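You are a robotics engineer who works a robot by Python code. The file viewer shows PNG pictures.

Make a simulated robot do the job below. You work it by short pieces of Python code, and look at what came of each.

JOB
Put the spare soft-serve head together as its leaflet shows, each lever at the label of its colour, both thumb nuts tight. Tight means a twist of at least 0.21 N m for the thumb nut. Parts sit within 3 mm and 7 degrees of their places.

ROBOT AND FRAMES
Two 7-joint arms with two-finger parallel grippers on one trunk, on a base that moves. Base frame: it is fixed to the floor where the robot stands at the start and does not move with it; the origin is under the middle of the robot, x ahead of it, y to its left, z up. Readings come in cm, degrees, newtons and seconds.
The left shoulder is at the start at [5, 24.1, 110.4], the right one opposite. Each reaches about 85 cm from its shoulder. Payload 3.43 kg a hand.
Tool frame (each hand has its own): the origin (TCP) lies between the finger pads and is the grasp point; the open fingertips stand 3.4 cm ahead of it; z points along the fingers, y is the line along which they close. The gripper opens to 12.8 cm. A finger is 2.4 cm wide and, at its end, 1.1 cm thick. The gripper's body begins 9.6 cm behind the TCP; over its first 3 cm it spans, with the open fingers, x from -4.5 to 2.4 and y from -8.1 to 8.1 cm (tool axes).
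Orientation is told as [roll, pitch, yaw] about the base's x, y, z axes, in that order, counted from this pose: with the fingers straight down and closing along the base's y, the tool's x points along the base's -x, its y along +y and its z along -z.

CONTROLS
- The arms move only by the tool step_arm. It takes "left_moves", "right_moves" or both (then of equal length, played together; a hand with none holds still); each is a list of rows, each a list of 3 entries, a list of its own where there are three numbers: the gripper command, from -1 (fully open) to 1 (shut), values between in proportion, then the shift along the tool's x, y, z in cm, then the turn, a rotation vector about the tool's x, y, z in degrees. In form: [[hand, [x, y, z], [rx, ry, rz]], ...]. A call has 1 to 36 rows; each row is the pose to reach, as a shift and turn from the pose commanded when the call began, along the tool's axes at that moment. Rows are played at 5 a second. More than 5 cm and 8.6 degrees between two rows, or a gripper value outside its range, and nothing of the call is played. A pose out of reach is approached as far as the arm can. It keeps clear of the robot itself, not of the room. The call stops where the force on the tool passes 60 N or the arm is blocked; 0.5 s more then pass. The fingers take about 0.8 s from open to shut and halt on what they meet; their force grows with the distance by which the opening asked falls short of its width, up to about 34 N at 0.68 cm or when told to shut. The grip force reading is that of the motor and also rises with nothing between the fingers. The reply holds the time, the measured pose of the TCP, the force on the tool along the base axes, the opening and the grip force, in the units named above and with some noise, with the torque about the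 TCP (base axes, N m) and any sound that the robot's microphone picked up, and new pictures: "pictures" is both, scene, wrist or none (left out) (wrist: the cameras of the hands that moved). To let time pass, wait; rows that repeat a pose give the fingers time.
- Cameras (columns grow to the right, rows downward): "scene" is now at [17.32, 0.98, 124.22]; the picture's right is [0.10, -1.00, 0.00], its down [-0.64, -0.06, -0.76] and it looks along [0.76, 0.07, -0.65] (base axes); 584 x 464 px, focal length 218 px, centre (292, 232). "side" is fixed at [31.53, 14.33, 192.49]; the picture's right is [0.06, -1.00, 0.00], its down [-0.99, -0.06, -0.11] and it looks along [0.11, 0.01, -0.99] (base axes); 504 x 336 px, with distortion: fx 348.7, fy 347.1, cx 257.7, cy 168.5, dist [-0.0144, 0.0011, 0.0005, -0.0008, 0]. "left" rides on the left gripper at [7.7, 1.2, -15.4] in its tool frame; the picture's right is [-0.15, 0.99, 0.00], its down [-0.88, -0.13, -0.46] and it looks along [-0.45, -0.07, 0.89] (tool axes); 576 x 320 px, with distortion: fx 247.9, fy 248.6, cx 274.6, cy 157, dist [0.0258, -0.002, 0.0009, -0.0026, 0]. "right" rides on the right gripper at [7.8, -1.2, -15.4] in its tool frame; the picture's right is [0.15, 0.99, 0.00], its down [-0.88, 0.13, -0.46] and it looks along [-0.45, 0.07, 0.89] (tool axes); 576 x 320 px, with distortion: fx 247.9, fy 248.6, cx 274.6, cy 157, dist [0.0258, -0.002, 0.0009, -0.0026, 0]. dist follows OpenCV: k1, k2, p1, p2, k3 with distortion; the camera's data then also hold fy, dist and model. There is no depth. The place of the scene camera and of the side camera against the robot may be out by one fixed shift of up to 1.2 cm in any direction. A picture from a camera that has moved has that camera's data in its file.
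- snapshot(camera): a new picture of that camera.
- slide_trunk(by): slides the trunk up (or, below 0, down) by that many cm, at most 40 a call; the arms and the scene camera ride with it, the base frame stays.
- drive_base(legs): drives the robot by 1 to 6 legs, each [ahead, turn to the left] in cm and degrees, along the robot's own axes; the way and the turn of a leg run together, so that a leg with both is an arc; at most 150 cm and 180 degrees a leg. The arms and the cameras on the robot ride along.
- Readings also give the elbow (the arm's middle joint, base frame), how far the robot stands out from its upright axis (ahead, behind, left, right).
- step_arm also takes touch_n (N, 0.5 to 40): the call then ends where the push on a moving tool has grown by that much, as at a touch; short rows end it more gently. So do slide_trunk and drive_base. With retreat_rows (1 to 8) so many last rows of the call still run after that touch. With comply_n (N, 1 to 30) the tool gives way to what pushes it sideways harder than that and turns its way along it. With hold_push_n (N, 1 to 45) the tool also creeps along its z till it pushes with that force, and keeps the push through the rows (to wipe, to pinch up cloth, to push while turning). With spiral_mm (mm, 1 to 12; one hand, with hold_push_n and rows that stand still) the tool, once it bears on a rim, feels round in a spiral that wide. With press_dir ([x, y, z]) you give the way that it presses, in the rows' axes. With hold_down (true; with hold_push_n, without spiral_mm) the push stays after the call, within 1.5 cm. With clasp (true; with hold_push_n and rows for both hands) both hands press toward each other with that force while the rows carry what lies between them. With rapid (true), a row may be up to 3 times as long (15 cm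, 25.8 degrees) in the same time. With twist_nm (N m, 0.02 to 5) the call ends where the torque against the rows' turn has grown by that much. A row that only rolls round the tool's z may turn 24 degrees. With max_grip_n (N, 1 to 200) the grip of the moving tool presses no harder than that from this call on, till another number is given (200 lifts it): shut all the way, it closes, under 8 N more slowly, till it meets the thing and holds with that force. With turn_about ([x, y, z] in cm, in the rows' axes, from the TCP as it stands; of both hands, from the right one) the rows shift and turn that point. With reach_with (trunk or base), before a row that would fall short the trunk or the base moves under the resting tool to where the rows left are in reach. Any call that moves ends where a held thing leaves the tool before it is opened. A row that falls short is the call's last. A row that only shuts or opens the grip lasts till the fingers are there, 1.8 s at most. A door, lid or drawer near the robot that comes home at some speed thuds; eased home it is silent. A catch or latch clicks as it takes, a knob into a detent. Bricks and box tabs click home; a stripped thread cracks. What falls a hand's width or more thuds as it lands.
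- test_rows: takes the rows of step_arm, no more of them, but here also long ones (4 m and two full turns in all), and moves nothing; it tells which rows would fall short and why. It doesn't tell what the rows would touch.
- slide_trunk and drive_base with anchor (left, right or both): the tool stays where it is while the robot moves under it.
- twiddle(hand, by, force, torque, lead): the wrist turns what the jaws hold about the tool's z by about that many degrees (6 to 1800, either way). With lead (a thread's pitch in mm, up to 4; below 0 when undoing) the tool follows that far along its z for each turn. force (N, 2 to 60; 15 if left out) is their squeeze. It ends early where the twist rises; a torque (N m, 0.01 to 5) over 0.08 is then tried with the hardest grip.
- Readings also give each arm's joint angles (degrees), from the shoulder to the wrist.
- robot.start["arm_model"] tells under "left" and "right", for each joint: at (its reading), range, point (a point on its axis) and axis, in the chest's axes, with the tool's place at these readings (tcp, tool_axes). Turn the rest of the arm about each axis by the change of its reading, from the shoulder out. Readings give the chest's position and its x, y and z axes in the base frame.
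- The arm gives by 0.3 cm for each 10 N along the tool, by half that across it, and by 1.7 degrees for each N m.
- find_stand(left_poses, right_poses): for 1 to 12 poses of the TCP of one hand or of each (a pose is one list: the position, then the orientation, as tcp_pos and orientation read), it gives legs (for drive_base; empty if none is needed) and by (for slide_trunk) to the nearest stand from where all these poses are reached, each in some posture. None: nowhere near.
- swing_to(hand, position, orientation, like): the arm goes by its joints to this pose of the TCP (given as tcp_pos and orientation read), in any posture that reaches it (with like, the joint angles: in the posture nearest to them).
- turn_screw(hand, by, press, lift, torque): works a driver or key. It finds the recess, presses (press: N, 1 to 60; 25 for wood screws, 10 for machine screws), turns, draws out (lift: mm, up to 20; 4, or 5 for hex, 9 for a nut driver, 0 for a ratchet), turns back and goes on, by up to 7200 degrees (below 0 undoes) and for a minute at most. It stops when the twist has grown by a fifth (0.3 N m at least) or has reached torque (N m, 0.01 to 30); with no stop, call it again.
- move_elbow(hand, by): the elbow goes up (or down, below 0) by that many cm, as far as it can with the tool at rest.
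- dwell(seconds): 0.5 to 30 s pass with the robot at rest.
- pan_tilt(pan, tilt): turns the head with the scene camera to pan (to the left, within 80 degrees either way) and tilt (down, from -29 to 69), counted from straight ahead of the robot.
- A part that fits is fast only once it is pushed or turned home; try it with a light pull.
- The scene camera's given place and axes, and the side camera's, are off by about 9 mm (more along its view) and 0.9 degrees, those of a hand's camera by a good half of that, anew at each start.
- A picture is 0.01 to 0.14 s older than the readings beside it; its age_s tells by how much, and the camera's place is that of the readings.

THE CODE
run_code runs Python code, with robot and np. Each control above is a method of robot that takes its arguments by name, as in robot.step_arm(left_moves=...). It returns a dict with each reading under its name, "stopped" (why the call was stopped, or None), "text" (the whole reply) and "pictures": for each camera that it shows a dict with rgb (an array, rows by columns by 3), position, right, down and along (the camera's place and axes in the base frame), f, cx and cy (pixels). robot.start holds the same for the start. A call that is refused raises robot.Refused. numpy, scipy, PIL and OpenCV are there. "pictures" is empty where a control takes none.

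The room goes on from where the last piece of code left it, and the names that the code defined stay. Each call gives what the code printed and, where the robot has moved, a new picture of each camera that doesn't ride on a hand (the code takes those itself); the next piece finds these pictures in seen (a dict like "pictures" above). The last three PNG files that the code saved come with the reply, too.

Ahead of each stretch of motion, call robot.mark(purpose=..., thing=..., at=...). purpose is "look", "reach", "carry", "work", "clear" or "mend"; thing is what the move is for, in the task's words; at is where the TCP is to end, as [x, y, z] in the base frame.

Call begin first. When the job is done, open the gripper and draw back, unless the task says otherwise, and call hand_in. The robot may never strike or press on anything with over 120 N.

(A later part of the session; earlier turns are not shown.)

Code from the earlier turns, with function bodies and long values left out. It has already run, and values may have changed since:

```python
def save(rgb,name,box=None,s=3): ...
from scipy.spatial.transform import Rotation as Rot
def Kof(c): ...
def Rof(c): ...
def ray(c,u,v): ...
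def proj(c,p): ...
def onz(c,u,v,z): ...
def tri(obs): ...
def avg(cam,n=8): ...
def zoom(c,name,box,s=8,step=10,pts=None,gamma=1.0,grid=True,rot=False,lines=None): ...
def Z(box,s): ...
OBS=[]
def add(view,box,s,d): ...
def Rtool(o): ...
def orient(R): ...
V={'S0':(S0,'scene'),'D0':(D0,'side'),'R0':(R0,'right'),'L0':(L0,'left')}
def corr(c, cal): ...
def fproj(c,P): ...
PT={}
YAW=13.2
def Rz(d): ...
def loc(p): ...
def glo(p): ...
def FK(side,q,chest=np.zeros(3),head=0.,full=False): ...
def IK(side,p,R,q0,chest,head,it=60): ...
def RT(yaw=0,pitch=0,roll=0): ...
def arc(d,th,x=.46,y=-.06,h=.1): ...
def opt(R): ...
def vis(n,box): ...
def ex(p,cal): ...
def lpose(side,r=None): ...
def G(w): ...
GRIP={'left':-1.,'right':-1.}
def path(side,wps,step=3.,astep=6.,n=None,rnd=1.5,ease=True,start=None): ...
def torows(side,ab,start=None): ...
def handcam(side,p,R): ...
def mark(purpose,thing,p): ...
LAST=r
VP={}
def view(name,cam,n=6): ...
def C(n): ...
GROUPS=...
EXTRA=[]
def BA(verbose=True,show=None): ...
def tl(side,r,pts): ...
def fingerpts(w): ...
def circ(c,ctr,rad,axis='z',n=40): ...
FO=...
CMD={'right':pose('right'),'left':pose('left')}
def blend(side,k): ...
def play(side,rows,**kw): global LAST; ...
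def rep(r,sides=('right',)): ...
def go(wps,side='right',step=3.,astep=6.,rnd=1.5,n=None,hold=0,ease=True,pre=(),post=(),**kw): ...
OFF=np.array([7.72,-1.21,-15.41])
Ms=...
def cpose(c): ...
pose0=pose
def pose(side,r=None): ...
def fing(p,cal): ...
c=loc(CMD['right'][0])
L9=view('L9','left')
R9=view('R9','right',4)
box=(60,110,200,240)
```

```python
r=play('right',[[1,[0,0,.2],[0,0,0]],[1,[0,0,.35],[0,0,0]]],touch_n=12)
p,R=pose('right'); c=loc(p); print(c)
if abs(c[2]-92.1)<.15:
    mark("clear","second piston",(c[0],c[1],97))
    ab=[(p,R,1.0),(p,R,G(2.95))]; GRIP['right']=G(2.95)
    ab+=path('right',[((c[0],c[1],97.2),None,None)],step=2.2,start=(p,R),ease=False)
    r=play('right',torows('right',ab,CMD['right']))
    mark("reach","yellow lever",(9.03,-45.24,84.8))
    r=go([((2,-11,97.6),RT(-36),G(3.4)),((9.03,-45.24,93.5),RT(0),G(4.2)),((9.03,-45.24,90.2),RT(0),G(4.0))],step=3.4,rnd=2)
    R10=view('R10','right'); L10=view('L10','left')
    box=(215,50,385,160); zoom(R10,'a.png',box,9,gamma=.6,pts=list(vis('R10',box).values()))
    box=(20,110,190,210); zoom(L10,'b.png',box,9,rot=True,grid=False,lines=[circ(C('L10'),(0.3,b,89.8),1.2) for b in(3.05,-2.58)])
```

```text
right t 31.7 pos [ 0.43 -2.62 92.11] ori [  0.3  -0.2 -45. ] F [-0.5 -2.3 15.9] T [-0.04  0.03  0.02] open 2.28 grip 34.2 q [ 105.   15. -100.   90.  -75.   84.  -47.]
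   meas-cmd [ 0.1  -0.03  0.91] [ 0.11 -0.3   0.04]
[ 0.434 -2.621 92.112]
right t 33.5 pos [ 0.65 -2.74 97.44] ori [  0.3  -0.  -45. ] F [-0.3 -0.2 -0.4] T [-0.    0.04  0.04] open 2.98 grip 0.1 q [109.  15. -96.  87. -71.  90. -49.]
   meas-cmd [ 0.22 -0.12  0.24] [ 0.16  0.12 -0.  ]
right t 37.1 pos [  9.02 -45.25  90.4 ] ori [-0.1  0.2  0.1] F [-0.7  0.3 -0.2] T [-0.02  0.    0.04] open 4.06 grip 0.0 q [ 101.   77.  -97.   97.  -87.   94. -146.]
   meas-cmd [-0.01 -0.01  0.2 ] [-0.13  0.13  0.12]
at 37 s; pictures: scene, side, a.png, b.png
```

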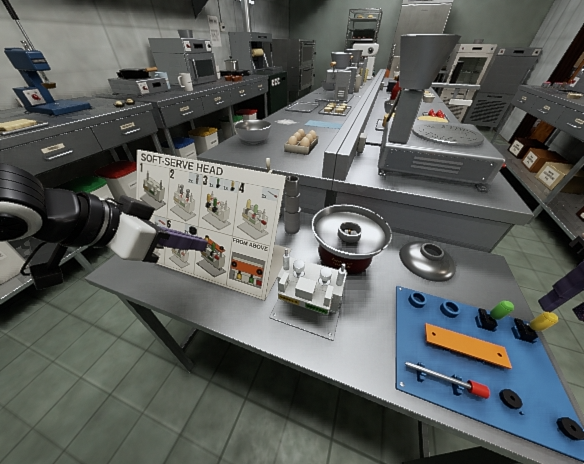

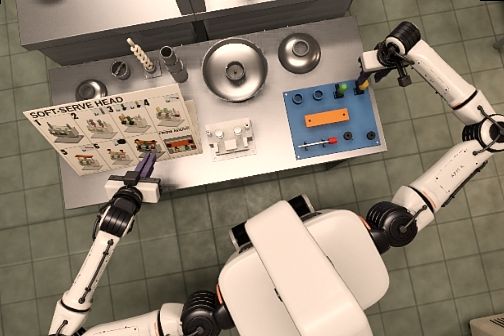

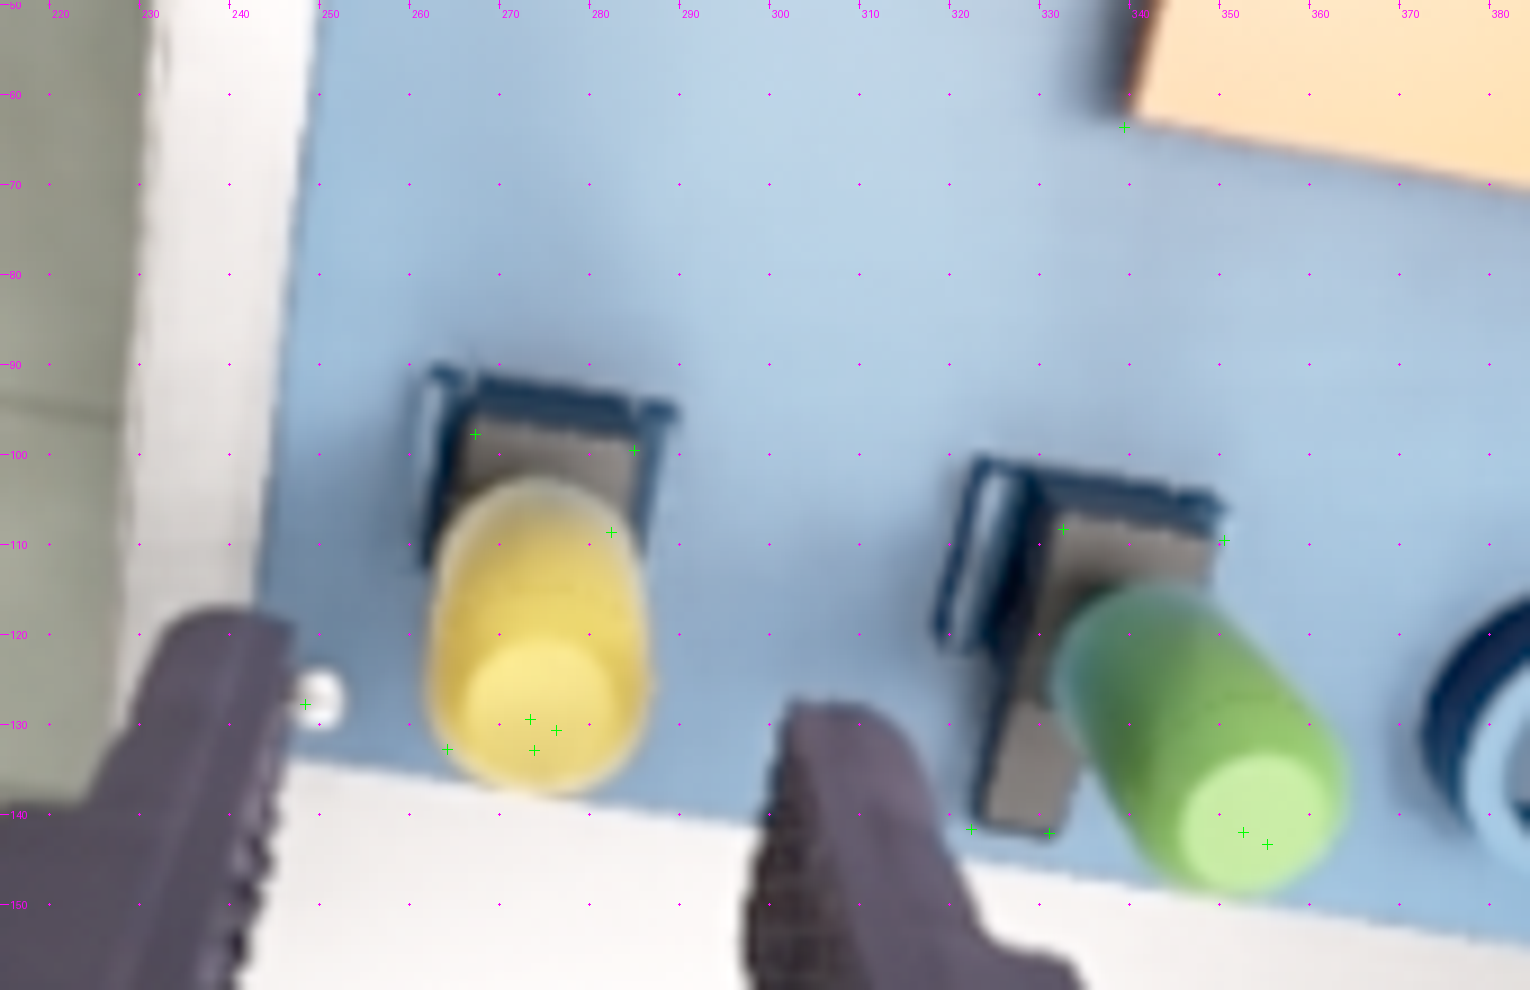

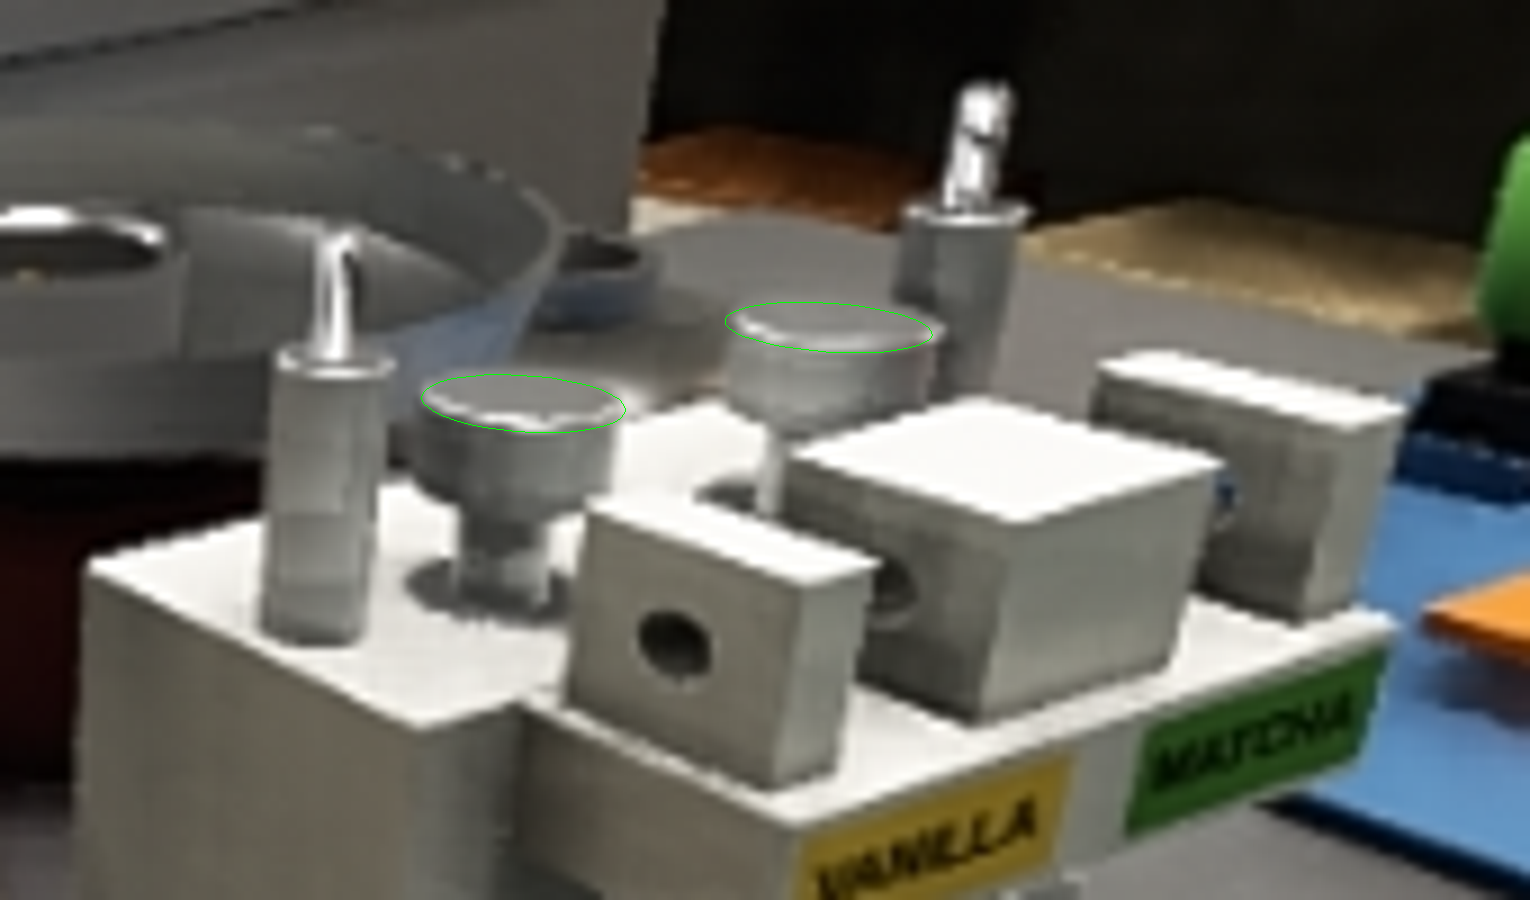

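```python
OBS[:]=[o for o in OBS if not(o[0]=='S1' and o[1] in('yFL','gFL')) and o[1] not in('g','y')]
for k in('g','y'): PT.pop(k,None)
add('R10',(215,50),9,dict(gFR=(1052,510),gFL=(1220,530),gTR=(984,826),gTL=(1060,836),yFR=(462,414),yFL=(636,434),y2=(540,706),g2=(1255,824),pBR=(1128,117),tBR=(321,700)))
add('R9',(170,20),6,dict(mFR=(404,289),mFL=(655,88),mBL=(798,315),mBR=(555,497),rFR=(180,463),bFR=(295,677),bBL=(1366,466),bFL=(1155,42),bBR=(556,969),hRi=(347,478),poL=(1316,353)))
add('R8',(190,0),7,dict(mBL=(739,415),mBR=(529,574),hRi=(346,570)))
add('R4',(175,0),8,dict(mBR=(757,443),mBL=(922,694),hLi=(1102,750)))
add('R5',(170,40),6,dict(mBR=(596,163),mBL=(764,414),hLi=(942,455),boR=(367,194),lFR=(1060,427),bBL=(580,855)))
add('R0',(392,150),11,dict(hLi=(1100,545),hMr=(754,558)))
add('L2',(0,20),7,dict(mBL=(718,976)))
GROUPS[9]+=['mBL','mBR']
BA(show=['boL','boR','g2','y2','gFR','gFL','gTR','gTL','yFR','yFL','yTR','yTL','yH','holeR','hRi','hLi','mFR','mFL','mBL','mBR','lFR','lFL','lBL','rFR','poL','poR','tBR'])
def onb(c,u,v,b):
    o,d=ray(c,u,v); o=loc(o); d=d@Rz(YAW); return o+d*(b-o[1])/d[1]
for v,k,b in[('L2','holeL',5.2),('R0','holeR',-4.8),('R0','hMr',-1.47),('R0','hLi',4.12),('R1','holeR',-4.8)]:
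    o=[o for o in OBS if o[0]==v and o[1]==k][0]; print(v,k,onb(C(v),o[2],o[3],b))
```

```text
cost 146.45627062683735 765
scene [-1.374  0.423  0.313 -0.359  1.03  -0.024] +- [0.09 0.12 0.12 0.15 0.11 0.08]
side [-0.612  0.406  0.322 -0.472 -0.186  0.706] +- [0.52 0.51 0.26 0.27 0.26 0.12]
right [ 0.091 -0.15   0.795 -0.271  0.325 -0.668] +- [0.03 0.04 0.05 0.08 0.07 0.06]
left [ 0.076  0.385 -0.468 -0.607 -0.191 -0.338] +- [0.06 0.09 0.07 0.11 0.07 0.07]
S0 [ 0.191  0.094 -0.332 -0.122 -0.05   0.019]
D0 [-0.001  0.     0.    -0.003 -0.001  0.004]
R0 [ 0.056 -0.004 -0.01   0.02   0.043 -0.014]
L0 [ 0.015  0.012 -0.013 -0.067  0.02  -0.021]
S1 [-0.002 -0.     0.002  0.005  0.009 -0.001]
L1 [-0.01   0.003 -0.007  0.009 -0.052  0.019]
R1 [-0.004  0.02   0.017 -0.069 -0.028 -0.004]
R2 [-0.006 -0.01   0.03   0.003  0.002  0.028]
L2 [ 0.007 -0.002  0.008  0.006  0.037 -0.017]
R4 [-0.018  0.031  0.007 -0.028 -0.016 -0.022]
R5 [-0.025 -0.004 -0.002  0.005 -0.019 -0.002]
R6 [ 0.008 -0.046 -0.011  0.042  0.012  0.01 ]
R8 [-0.036 -0.048 -0.021  0.059 -0.04  -0.02 ]
R9 [-0.019 -0.009 -0.042  0.022  0.003  0.004]
R10 [-0.016  0.035  0.017 -0.03  -0.026 -0.005]
boL [ 0.31  3.05 86.91] +- [0.05 0.04 0.06] D0:0.1 L0:0.2 S1:0.1 L1:0.1 L2:0.1
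boR [ 0.3  -2.58 86.91] +- [0.03 0.03 0.07] D0:0.2 L0:0.0 S1:0.0 R1:0.3 R4:0.3 R5:0.1
g2 [  8.98 -38.24  85.33] +- [0.04 0.03 0.07] R1:0.4 S1:0.5 R2:0.3 R6:0.5 R10:0.2
gFL [  7.75 -37.24  79.13] +- [0.05 0.04 0.08] R2:0.0 R1:0.2 R10:0.1
gFR [  7.88 -39.22  79.13] +- [0.05 0.04 0.08] R2:0.1 S1:0.7 R1:1.1 R10:0.6
gTL [ 12.23 -37.72  77.96] +- [0.06 0.04 0.09] R2:0.2 S1:0.6 R1:0.5 R10:0.9
gTR [ 12.32 -38.74  77.96] +- [0.05 0.04 0.09] R2:0.1 S1:0.3 R1:0.4 R10:0.4
hLi [-3.91  4.05 88.51] +- [0.03 0.05 0.11] R4:0.3 R5:0.2 R0:0.1
hRi [-3.91 -3.71 88.26] +- [0.08 0.13 0.51] R9:0.1 R8:0.1
holeR [-3.95 -4.83 88.49] +- [0.08 0.12 0.18] R1:0.1 R0:0.1
lBL [-2.52  5.27 89.7 ] +- [0.04 0.04 0.07] L2:0.1 R0:0.6 R8:0.2
lFL [-5.32  5.23 89.69] +- [0.04 0.04 0.06] L2:0.0 L1:0.2 S1:0.2 R0:0.3
lFR [-5.25  4.12 89.67] +- [0.03 0.03 0.06] L2:0.2 L1:0.1 S1:0.3 R0:0.3 R4:0.1 R8:0.1 R5:0.2
mBL [-2.51  1.93 89.67] +- [0.03 0.03 0.06] R9:0.2 R8:0.5 R4:0.3 R5:0.2 L2:0.1
mBR [-2.53 -1.46 89.68] +- [0.03 0.03 0.07] R9:0.9 R8:0.2 R4:0.3 R5:0.4
mFL [-5.22  1.92 89.66] +- [0.03 0.03 0.06] S0:0.4 D0:0.4 L0:0.5 R0:0.3 S1:0.1 L1:0.3 L2:0.4 R4:0.3 R8:0.3 R9:0.1
mFR [-5.25 -1.44 89.67] +- [0.03 0.03 0.06] S0:0.4 D0:0.4 L0:0.3 R0:0.4 S1:0.1 L1:0.2 L2:0.5 R4:0.3 R8:0.4 R9:0.4
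poL [ 0.74  6.04 90.84] +- [0.03 0.03 0.06] S0:0.3 L0:0.1 R0:0.2 S1:0.6 L1:0.4 L2:0.1 R8:0.0 R9:0.1
poR [ 0.74 -5.58 90.82] +- [0.03 0.03 0.07] S0:0.2 L0:0.3 S1:0.1 R1:0.3 L2:0.6 R4:0.2
rFR [-5.26 -4.74 89.67] +- [0.03 0.03 0.06] L2:0.2 L1:0.3 S1:0.1 R0:0.4 R8:0.5 R9:0.5
tBR [ 12.42 -47.69  76.83] +- [0.06 0.05 0.09] R2:0.2 R0:0.1 R6:0.3 R10:0.6
y2 [  8.94 -45.2   85.32] +- [0.05 0.04 0.07] R1:0.2 S1:0.0 R2:0.4 R6:0.2 R10:0.2
yFL [  7.78 -44.3   79.14] +- [0.05 0.04 0.08] R2:0.5 R1:0.1 R10:0.5
yFR [  7.91 -46.24  79.12] +- [0.05 0.05 0.08] R2:0.0 S1:0.6 R1:0.7 R10:0.9
yH [  9.07 -44.27  78.17] +- [0.1  0.1  0.18] R2:0.2 S1:0.2 R1:0.5
yTL [ 12.13 -44.64  77.95] +- [0.07 0.06 0.09] R2:0.1 S1:0.2 R1:0.1
yTR [ 12.3  -45.76  77.95] +- [0.07 0.06 0.09] R2:0.2 S1:0.1 R1:0.4
L2 holeL [-3.843  5.2   88.333]
R0 holeR [-3.93  -4.8   88.453]
R0 hMr [-3.862 -1.47  88.387]
R0 hLi [-3.83   4.12  88.438]
R1 holeR [-3.921 -4.8   88.388]
at 37 s; pictures: none, as the robot has not moved
```

```python
mark("reach","yellow lever",(8.96,-45.22,84.9))
r=go([((8.97,-45.22,87.5),RT(0),G(3.6)),((8.97,-45.22,84.9),RT(0),G(3.2))],step=1.8,post=[1.0])
R11=view('R11','right'); GY=cpose(R11)
print(loc(GY[0]))
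box=(215,60,345,190); zoom(R11,'a.png',box,9,gamma=.6)
```

```text
right t 39.2 pos [  9.01 -45.36  85.01] ori [-0.1 -0.3  0.2] F [-0.9  0.2 -0.6] T [-0.   -0.01  0.  ] open 2.06 grip 33.8 q [  99.   78. -104.   98.  -89.   84. -145.]
   meas-cmd [ 0.04 -0.14  0.11] [ 0.01 -0.27  0.17]
[  9.013 -45.359  85.015]
at 39 s; pictures: scene, side, a.png
```

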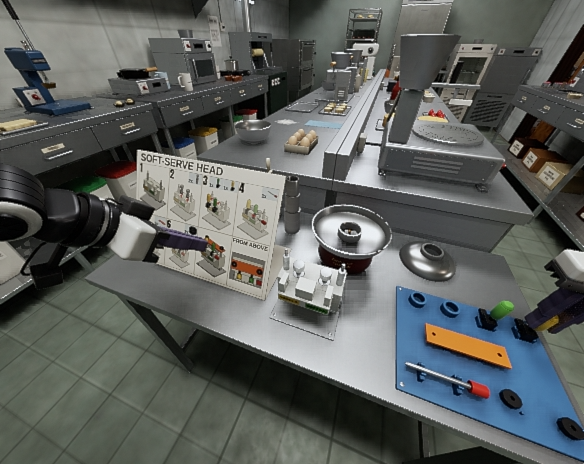

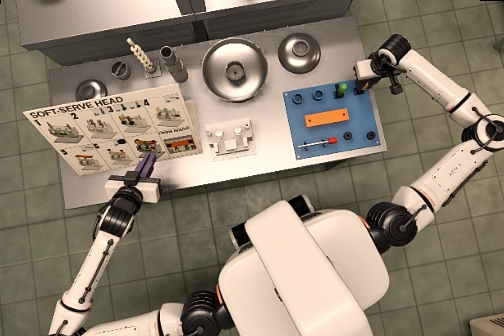

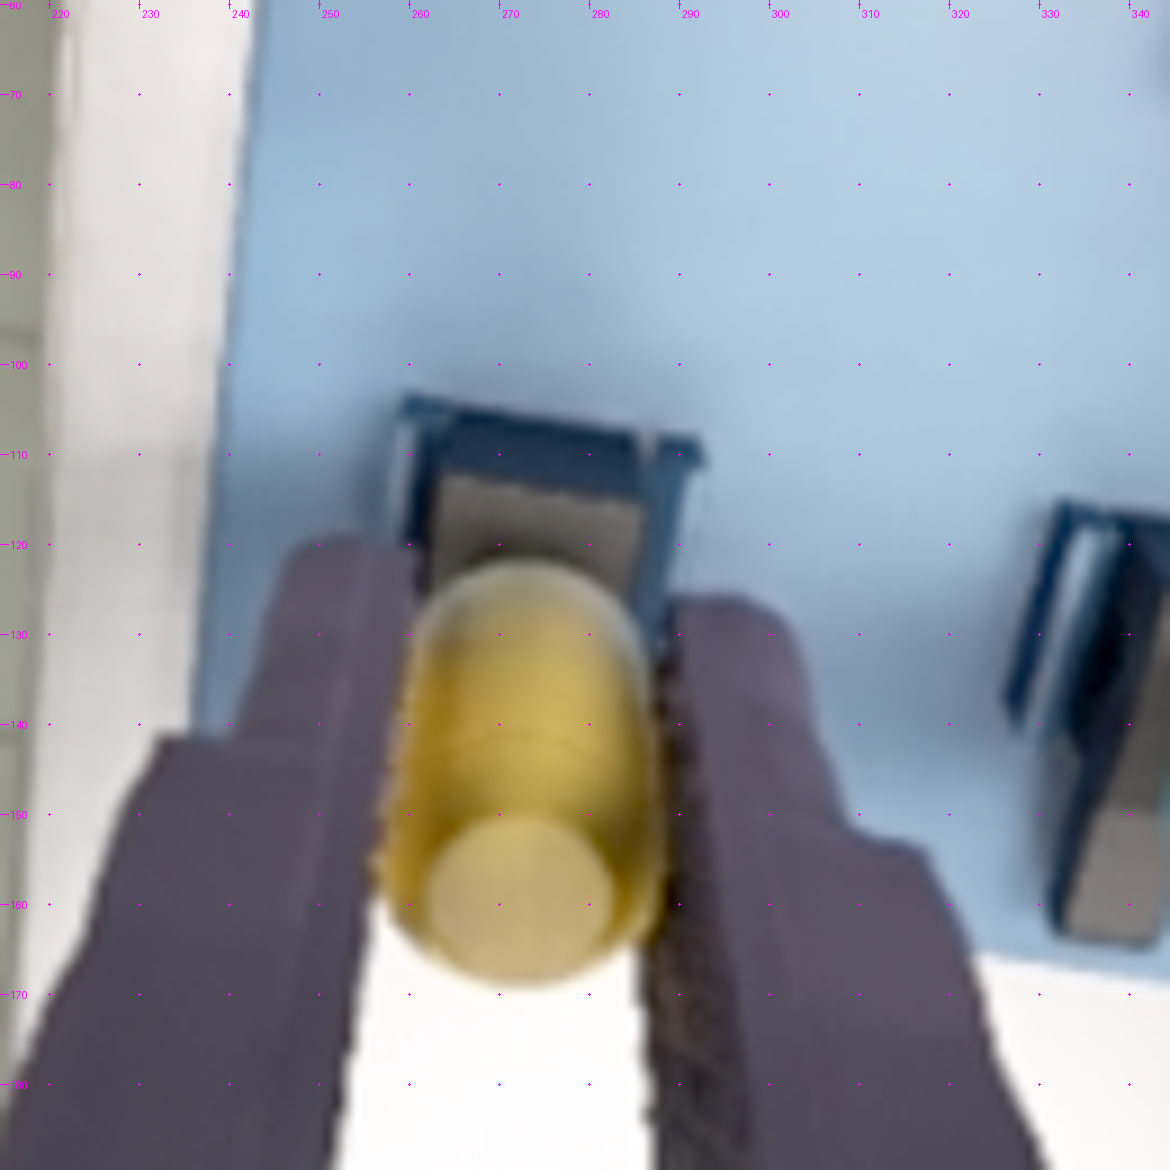

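```python
mark("carry","yellow lever",(-3.89,3.02,95.2))
c=loc(CMD['right'][0])
r=go([((c[0],c[1],88.8),RT(0),None),((2.5,-42,94),None,None),((-9.9,-11,96.6),None,None),((-10.0,3.02,95.8),None,None),((-7.4,3.02,95.5),None,None)],step=3.0,rnd=1.2)
R12=view('R12','right'); L12=view('L12','left')
def boxl(c,lo,hi):
    P_=np.array([[x,y,z] for x in(lo[0],hi[0]) for y in(lo[1],hi[1]) for z in(lo[2],hi[2])]); uv=fproj(c,glo(P_))
    return [[uv[i],uv[j]] for i in range(8) for j in range(i+1,8) if bin(i^j).count('1')==1]
def leverl(c,a,b,z): return boxl(c,(a-1.2,b-1,z),(a+1.2,b+1,z+2.4))+boxl(c,(a+1.2,b-.52,z),(a+3.3,b+.52,z+1.2))
p=loc(cpose(R12)[0]); print(p)
box=(200,70,360,190); zoom(R12,'a.png',box,9,gamma=.8,pts=list(vis('R12',box).values()),lines=leverl(C('R12'),p[0],p[1],p[2]-8.26))
box=(40,100,150,200); zoom(L12,'b.png',box,12,rot=True,grid=False,gamma=.55)
zoom(L12,'c.png',box,12,gamma=.55,lines=leverl(C('L12'),p[0],p[1],p[2]-8.26))
```

```text
right t 44.3 pos [-7.34  2.89 95.2 ] ori [ 0.  -0.2  0.2] F [ 0.  -0.3 -0.6] T [0.01 0.01 0.01] open 2.06 grip 33.9 q [108.   5. -95.  90. -72.  87. -80.]
   meas-cmd [ 0.06 -0.13 -0.3 ] [ 0.08 -0.2   0.19]
[-7.341  2.893 95.2  ]
at 44 s; pictures: scene, side, a.png, b.png, c.png
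```

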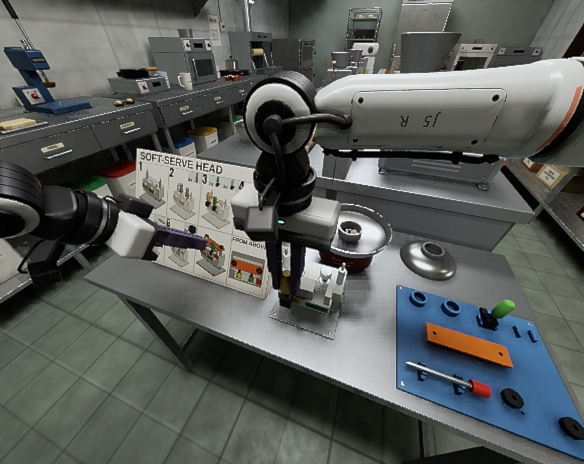

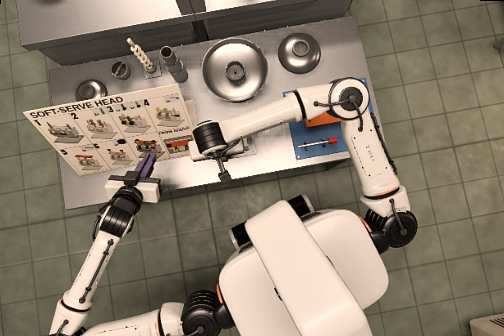

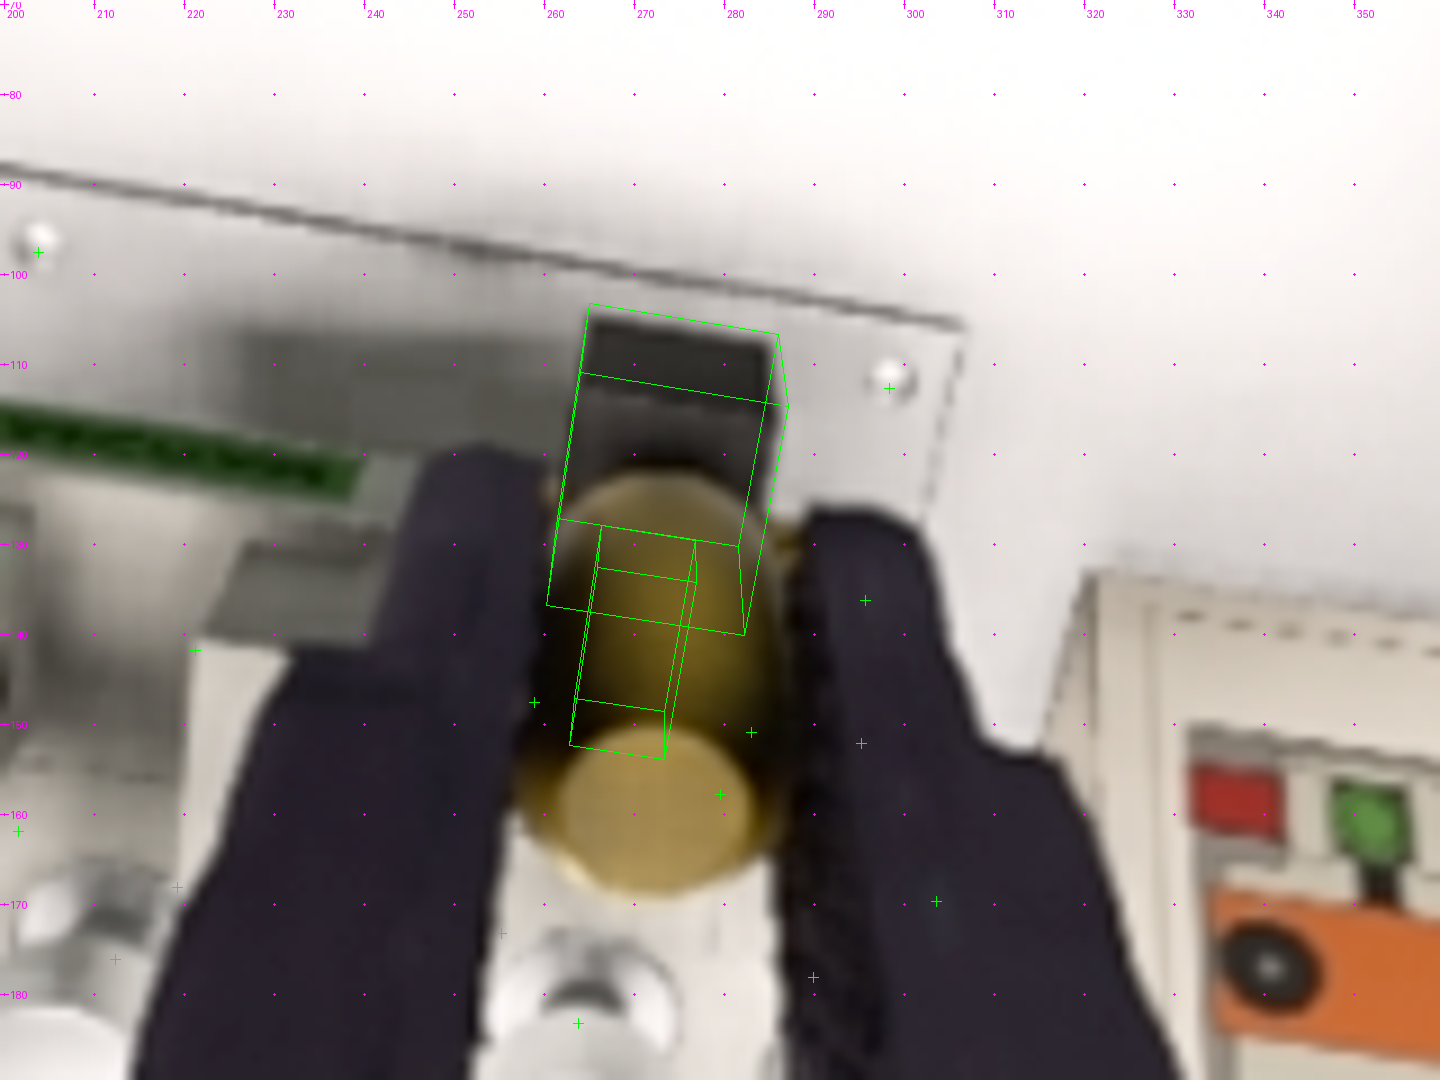

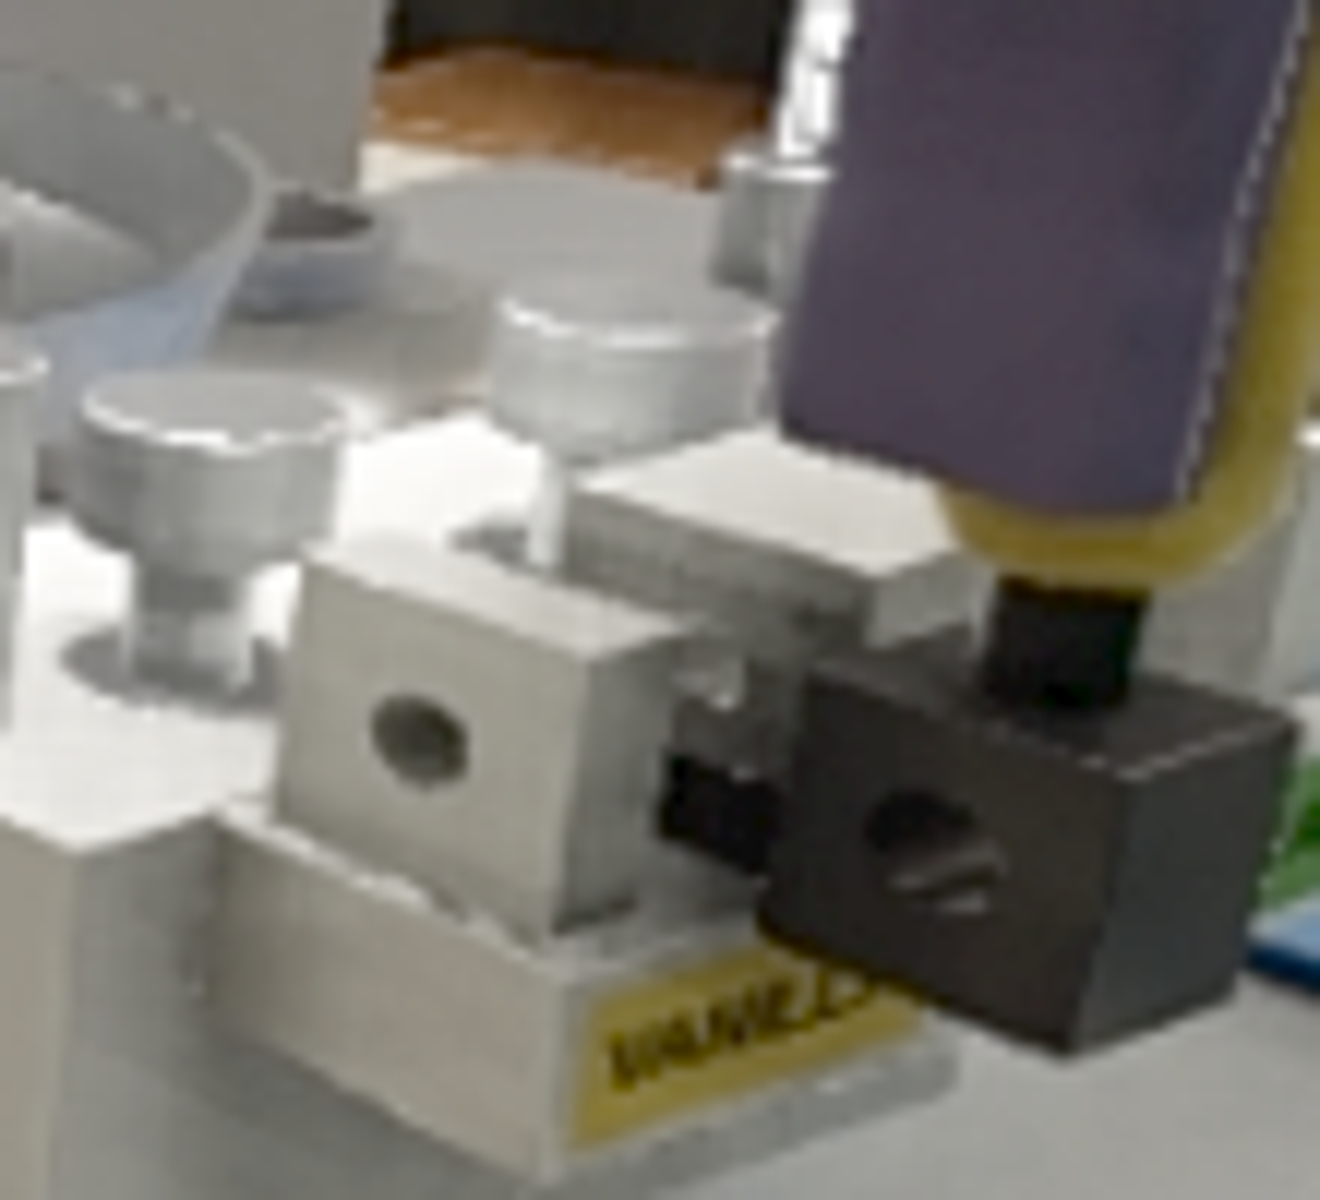

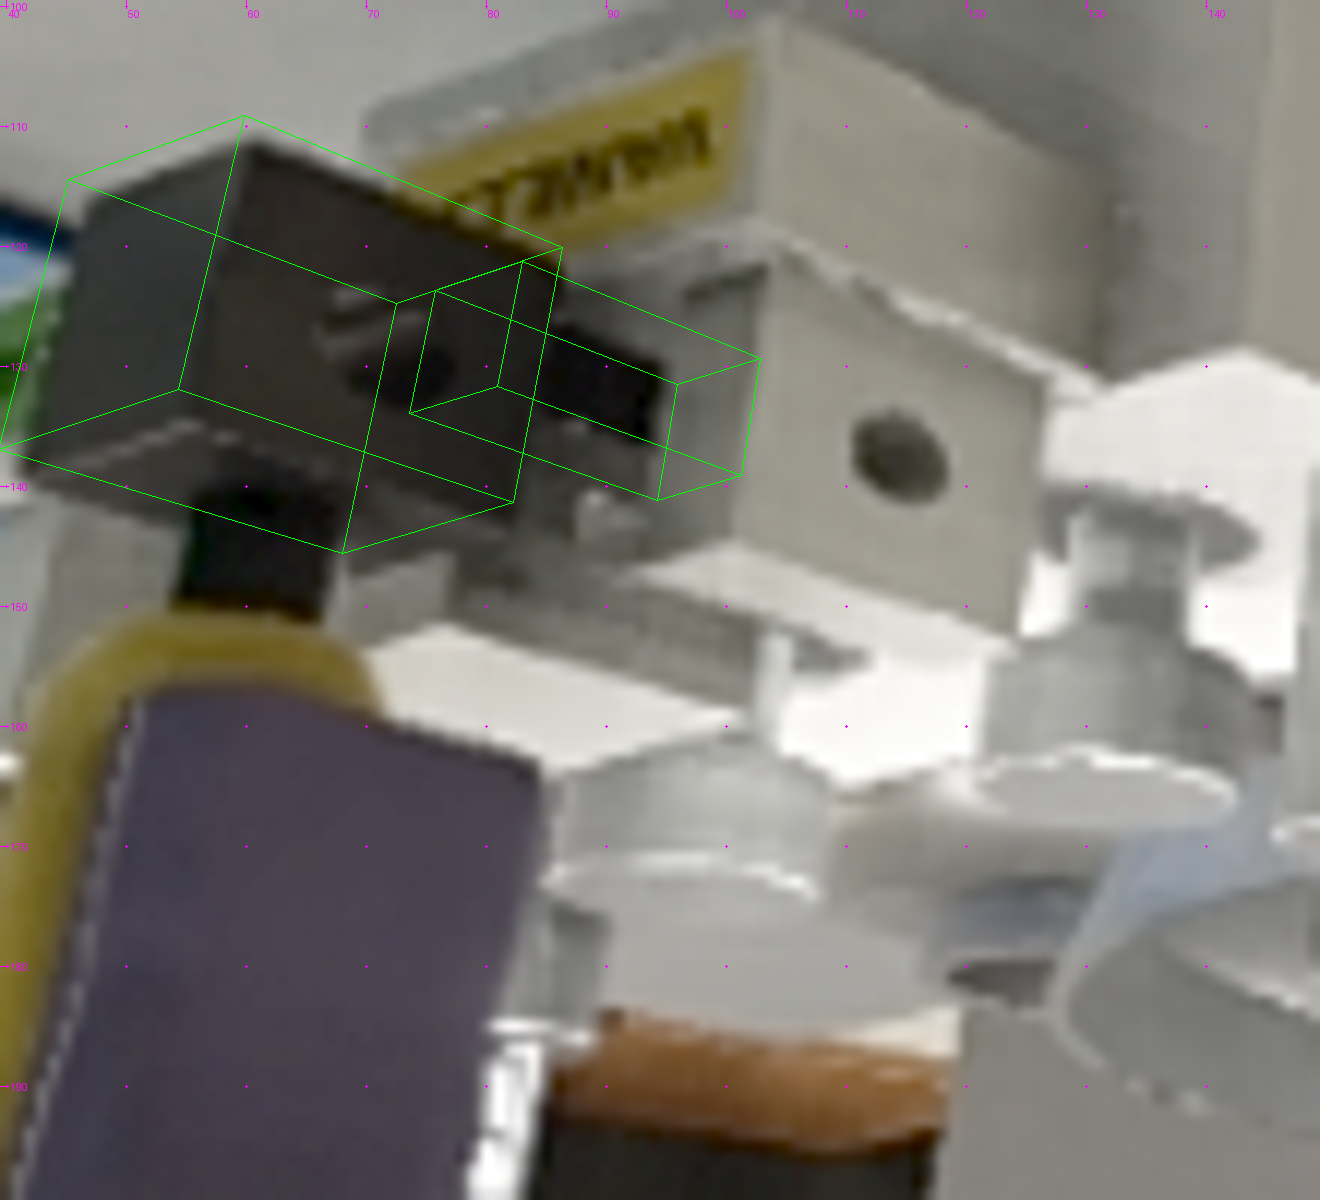

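```python
fL=Z((40,100),12); fR=Z((200,70),9)
add('R12',(200,70),9,dict(bsR=(38,243),bsL=(889,380),mFR=(194,640)))
cR=C('R12'); cL=C('L12')
d=np.mean([np.array(fR(*uv))-fproj(cR,PT[k])[0] for k,uv in dict(bsR=(38,243),bsL=(889,380),mFR=(194,640)).items()],0); print('R12 shift px',d)
pts={}
for k,(a,b) in dict(botFL=((252,137),(773,343)),botFR=((85,205),(590,313)),topFL=((192,422),(781,412)),topFR=((22,470),(581,381))).items():
    p,e=tri([(cL,*fL(*a)),(cR,*(np.array(fR(*b))-d))]); pts[k]=loc(p); print(k,loc(p).round(2),e)
bl=(pts['botFL'][1]+pts['topFL'][1])/2
print('botBL',onb(cL,*fL(562,265),bl),'hole',onb(cL,*fL(387,348),bl),'lug hole',onb(cL,*fL(900,458),5.22),'lug front bottom',onb(cL,*fL(767,265),5.22),'lug back bottom',onb(cL,*fL(1046,378),5.22),'lug top front',onb(cL,*fL(733,541),5.22),'tongue',onb(cL,*fL(660,358),bl-.48),onb(cL,*fL(650,445),bl-.48))
box=(55,112,125,150); zoom(L12,'a.png',box,22,gamma=.45,step=5)
```

```text
R12 shift px [-0.093 -1.069]
botFL [-8.41  3.86 87.07] [0.03, 0.03]
botFR [-8.41  1.94 87.13] [0.01, 0.01]
topFL [-8.41  3.85 89.53] [0.03, 0.03]
topFR [-8.4   1.94 89.46] [0.01, 0.01]
botBL [-6.098  3.852 87.074] hole [-7.241  3.852 88.389] lug hole [-3.925  5.22  88.363] lug front bottom [-5.342  5.22  87.083] lug back bottom [-2.627  5.22  86.991] lug top front [-5.245  5.22  89.673] tongue [-4.878  3.372 87.298] [-4.832  3.372 88.145]
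at 44 s; pictures: a.png
```

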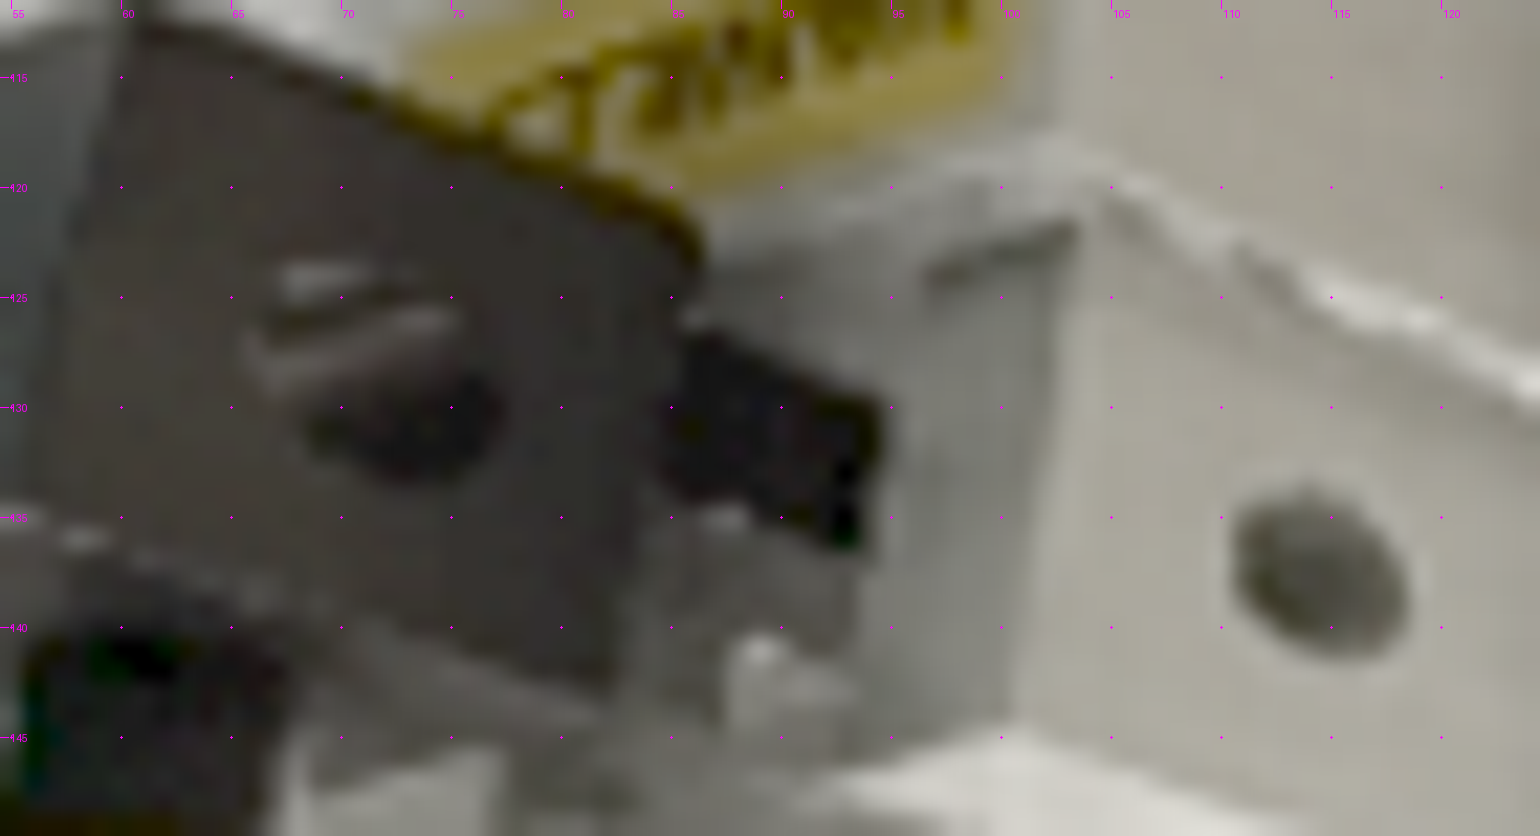

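```python
c=loc(CMD['right'][0]); m=loc(pose('right')[0]); print(c,m)
mark("work","yellow lever into the VANILLA slot",(m[0]+3.35,m[1]+.12,m[2]))
r=go([((c[0]+.5,c[1]+.11,c[2]),None,None),((c[0]+3.35,c[1]+.11,c[2]),None,None)],step=.6,rnd=.2,touch_n=6)
R13=view('R13','right'); L13=view('L13','left')
p=loc(cpose(R13)[0]); print(p)
box=(200,70,360,190); zoom(R13,'a.png',box,9,gamma=.8,pts=list(vis('R13',box).values()))
box=(60,105,160,190); zoom(L13,'b.png',box,14,gamma=.55)
```

```text
[-7.385  2.988 95.425] [-7.341  2.893 95.2  ]
right t 46.3 pos [-4.13  3.18 95.47] ori [-0.1 -0.2  0.1] F [ 0.2  0.1 -0.6] T [-0.03 -0.03 -0.01] open 2.06 grip 34.0 q [107.   5. -95.  84. -73.  88. -86.]
   meas-cmd [-0.09  0.08  0.04] [-0.1  -0.19  0.09]
[-4.126  3.176 95.467]
at 46 s; pictures: scene, side, a.png, b.png
```

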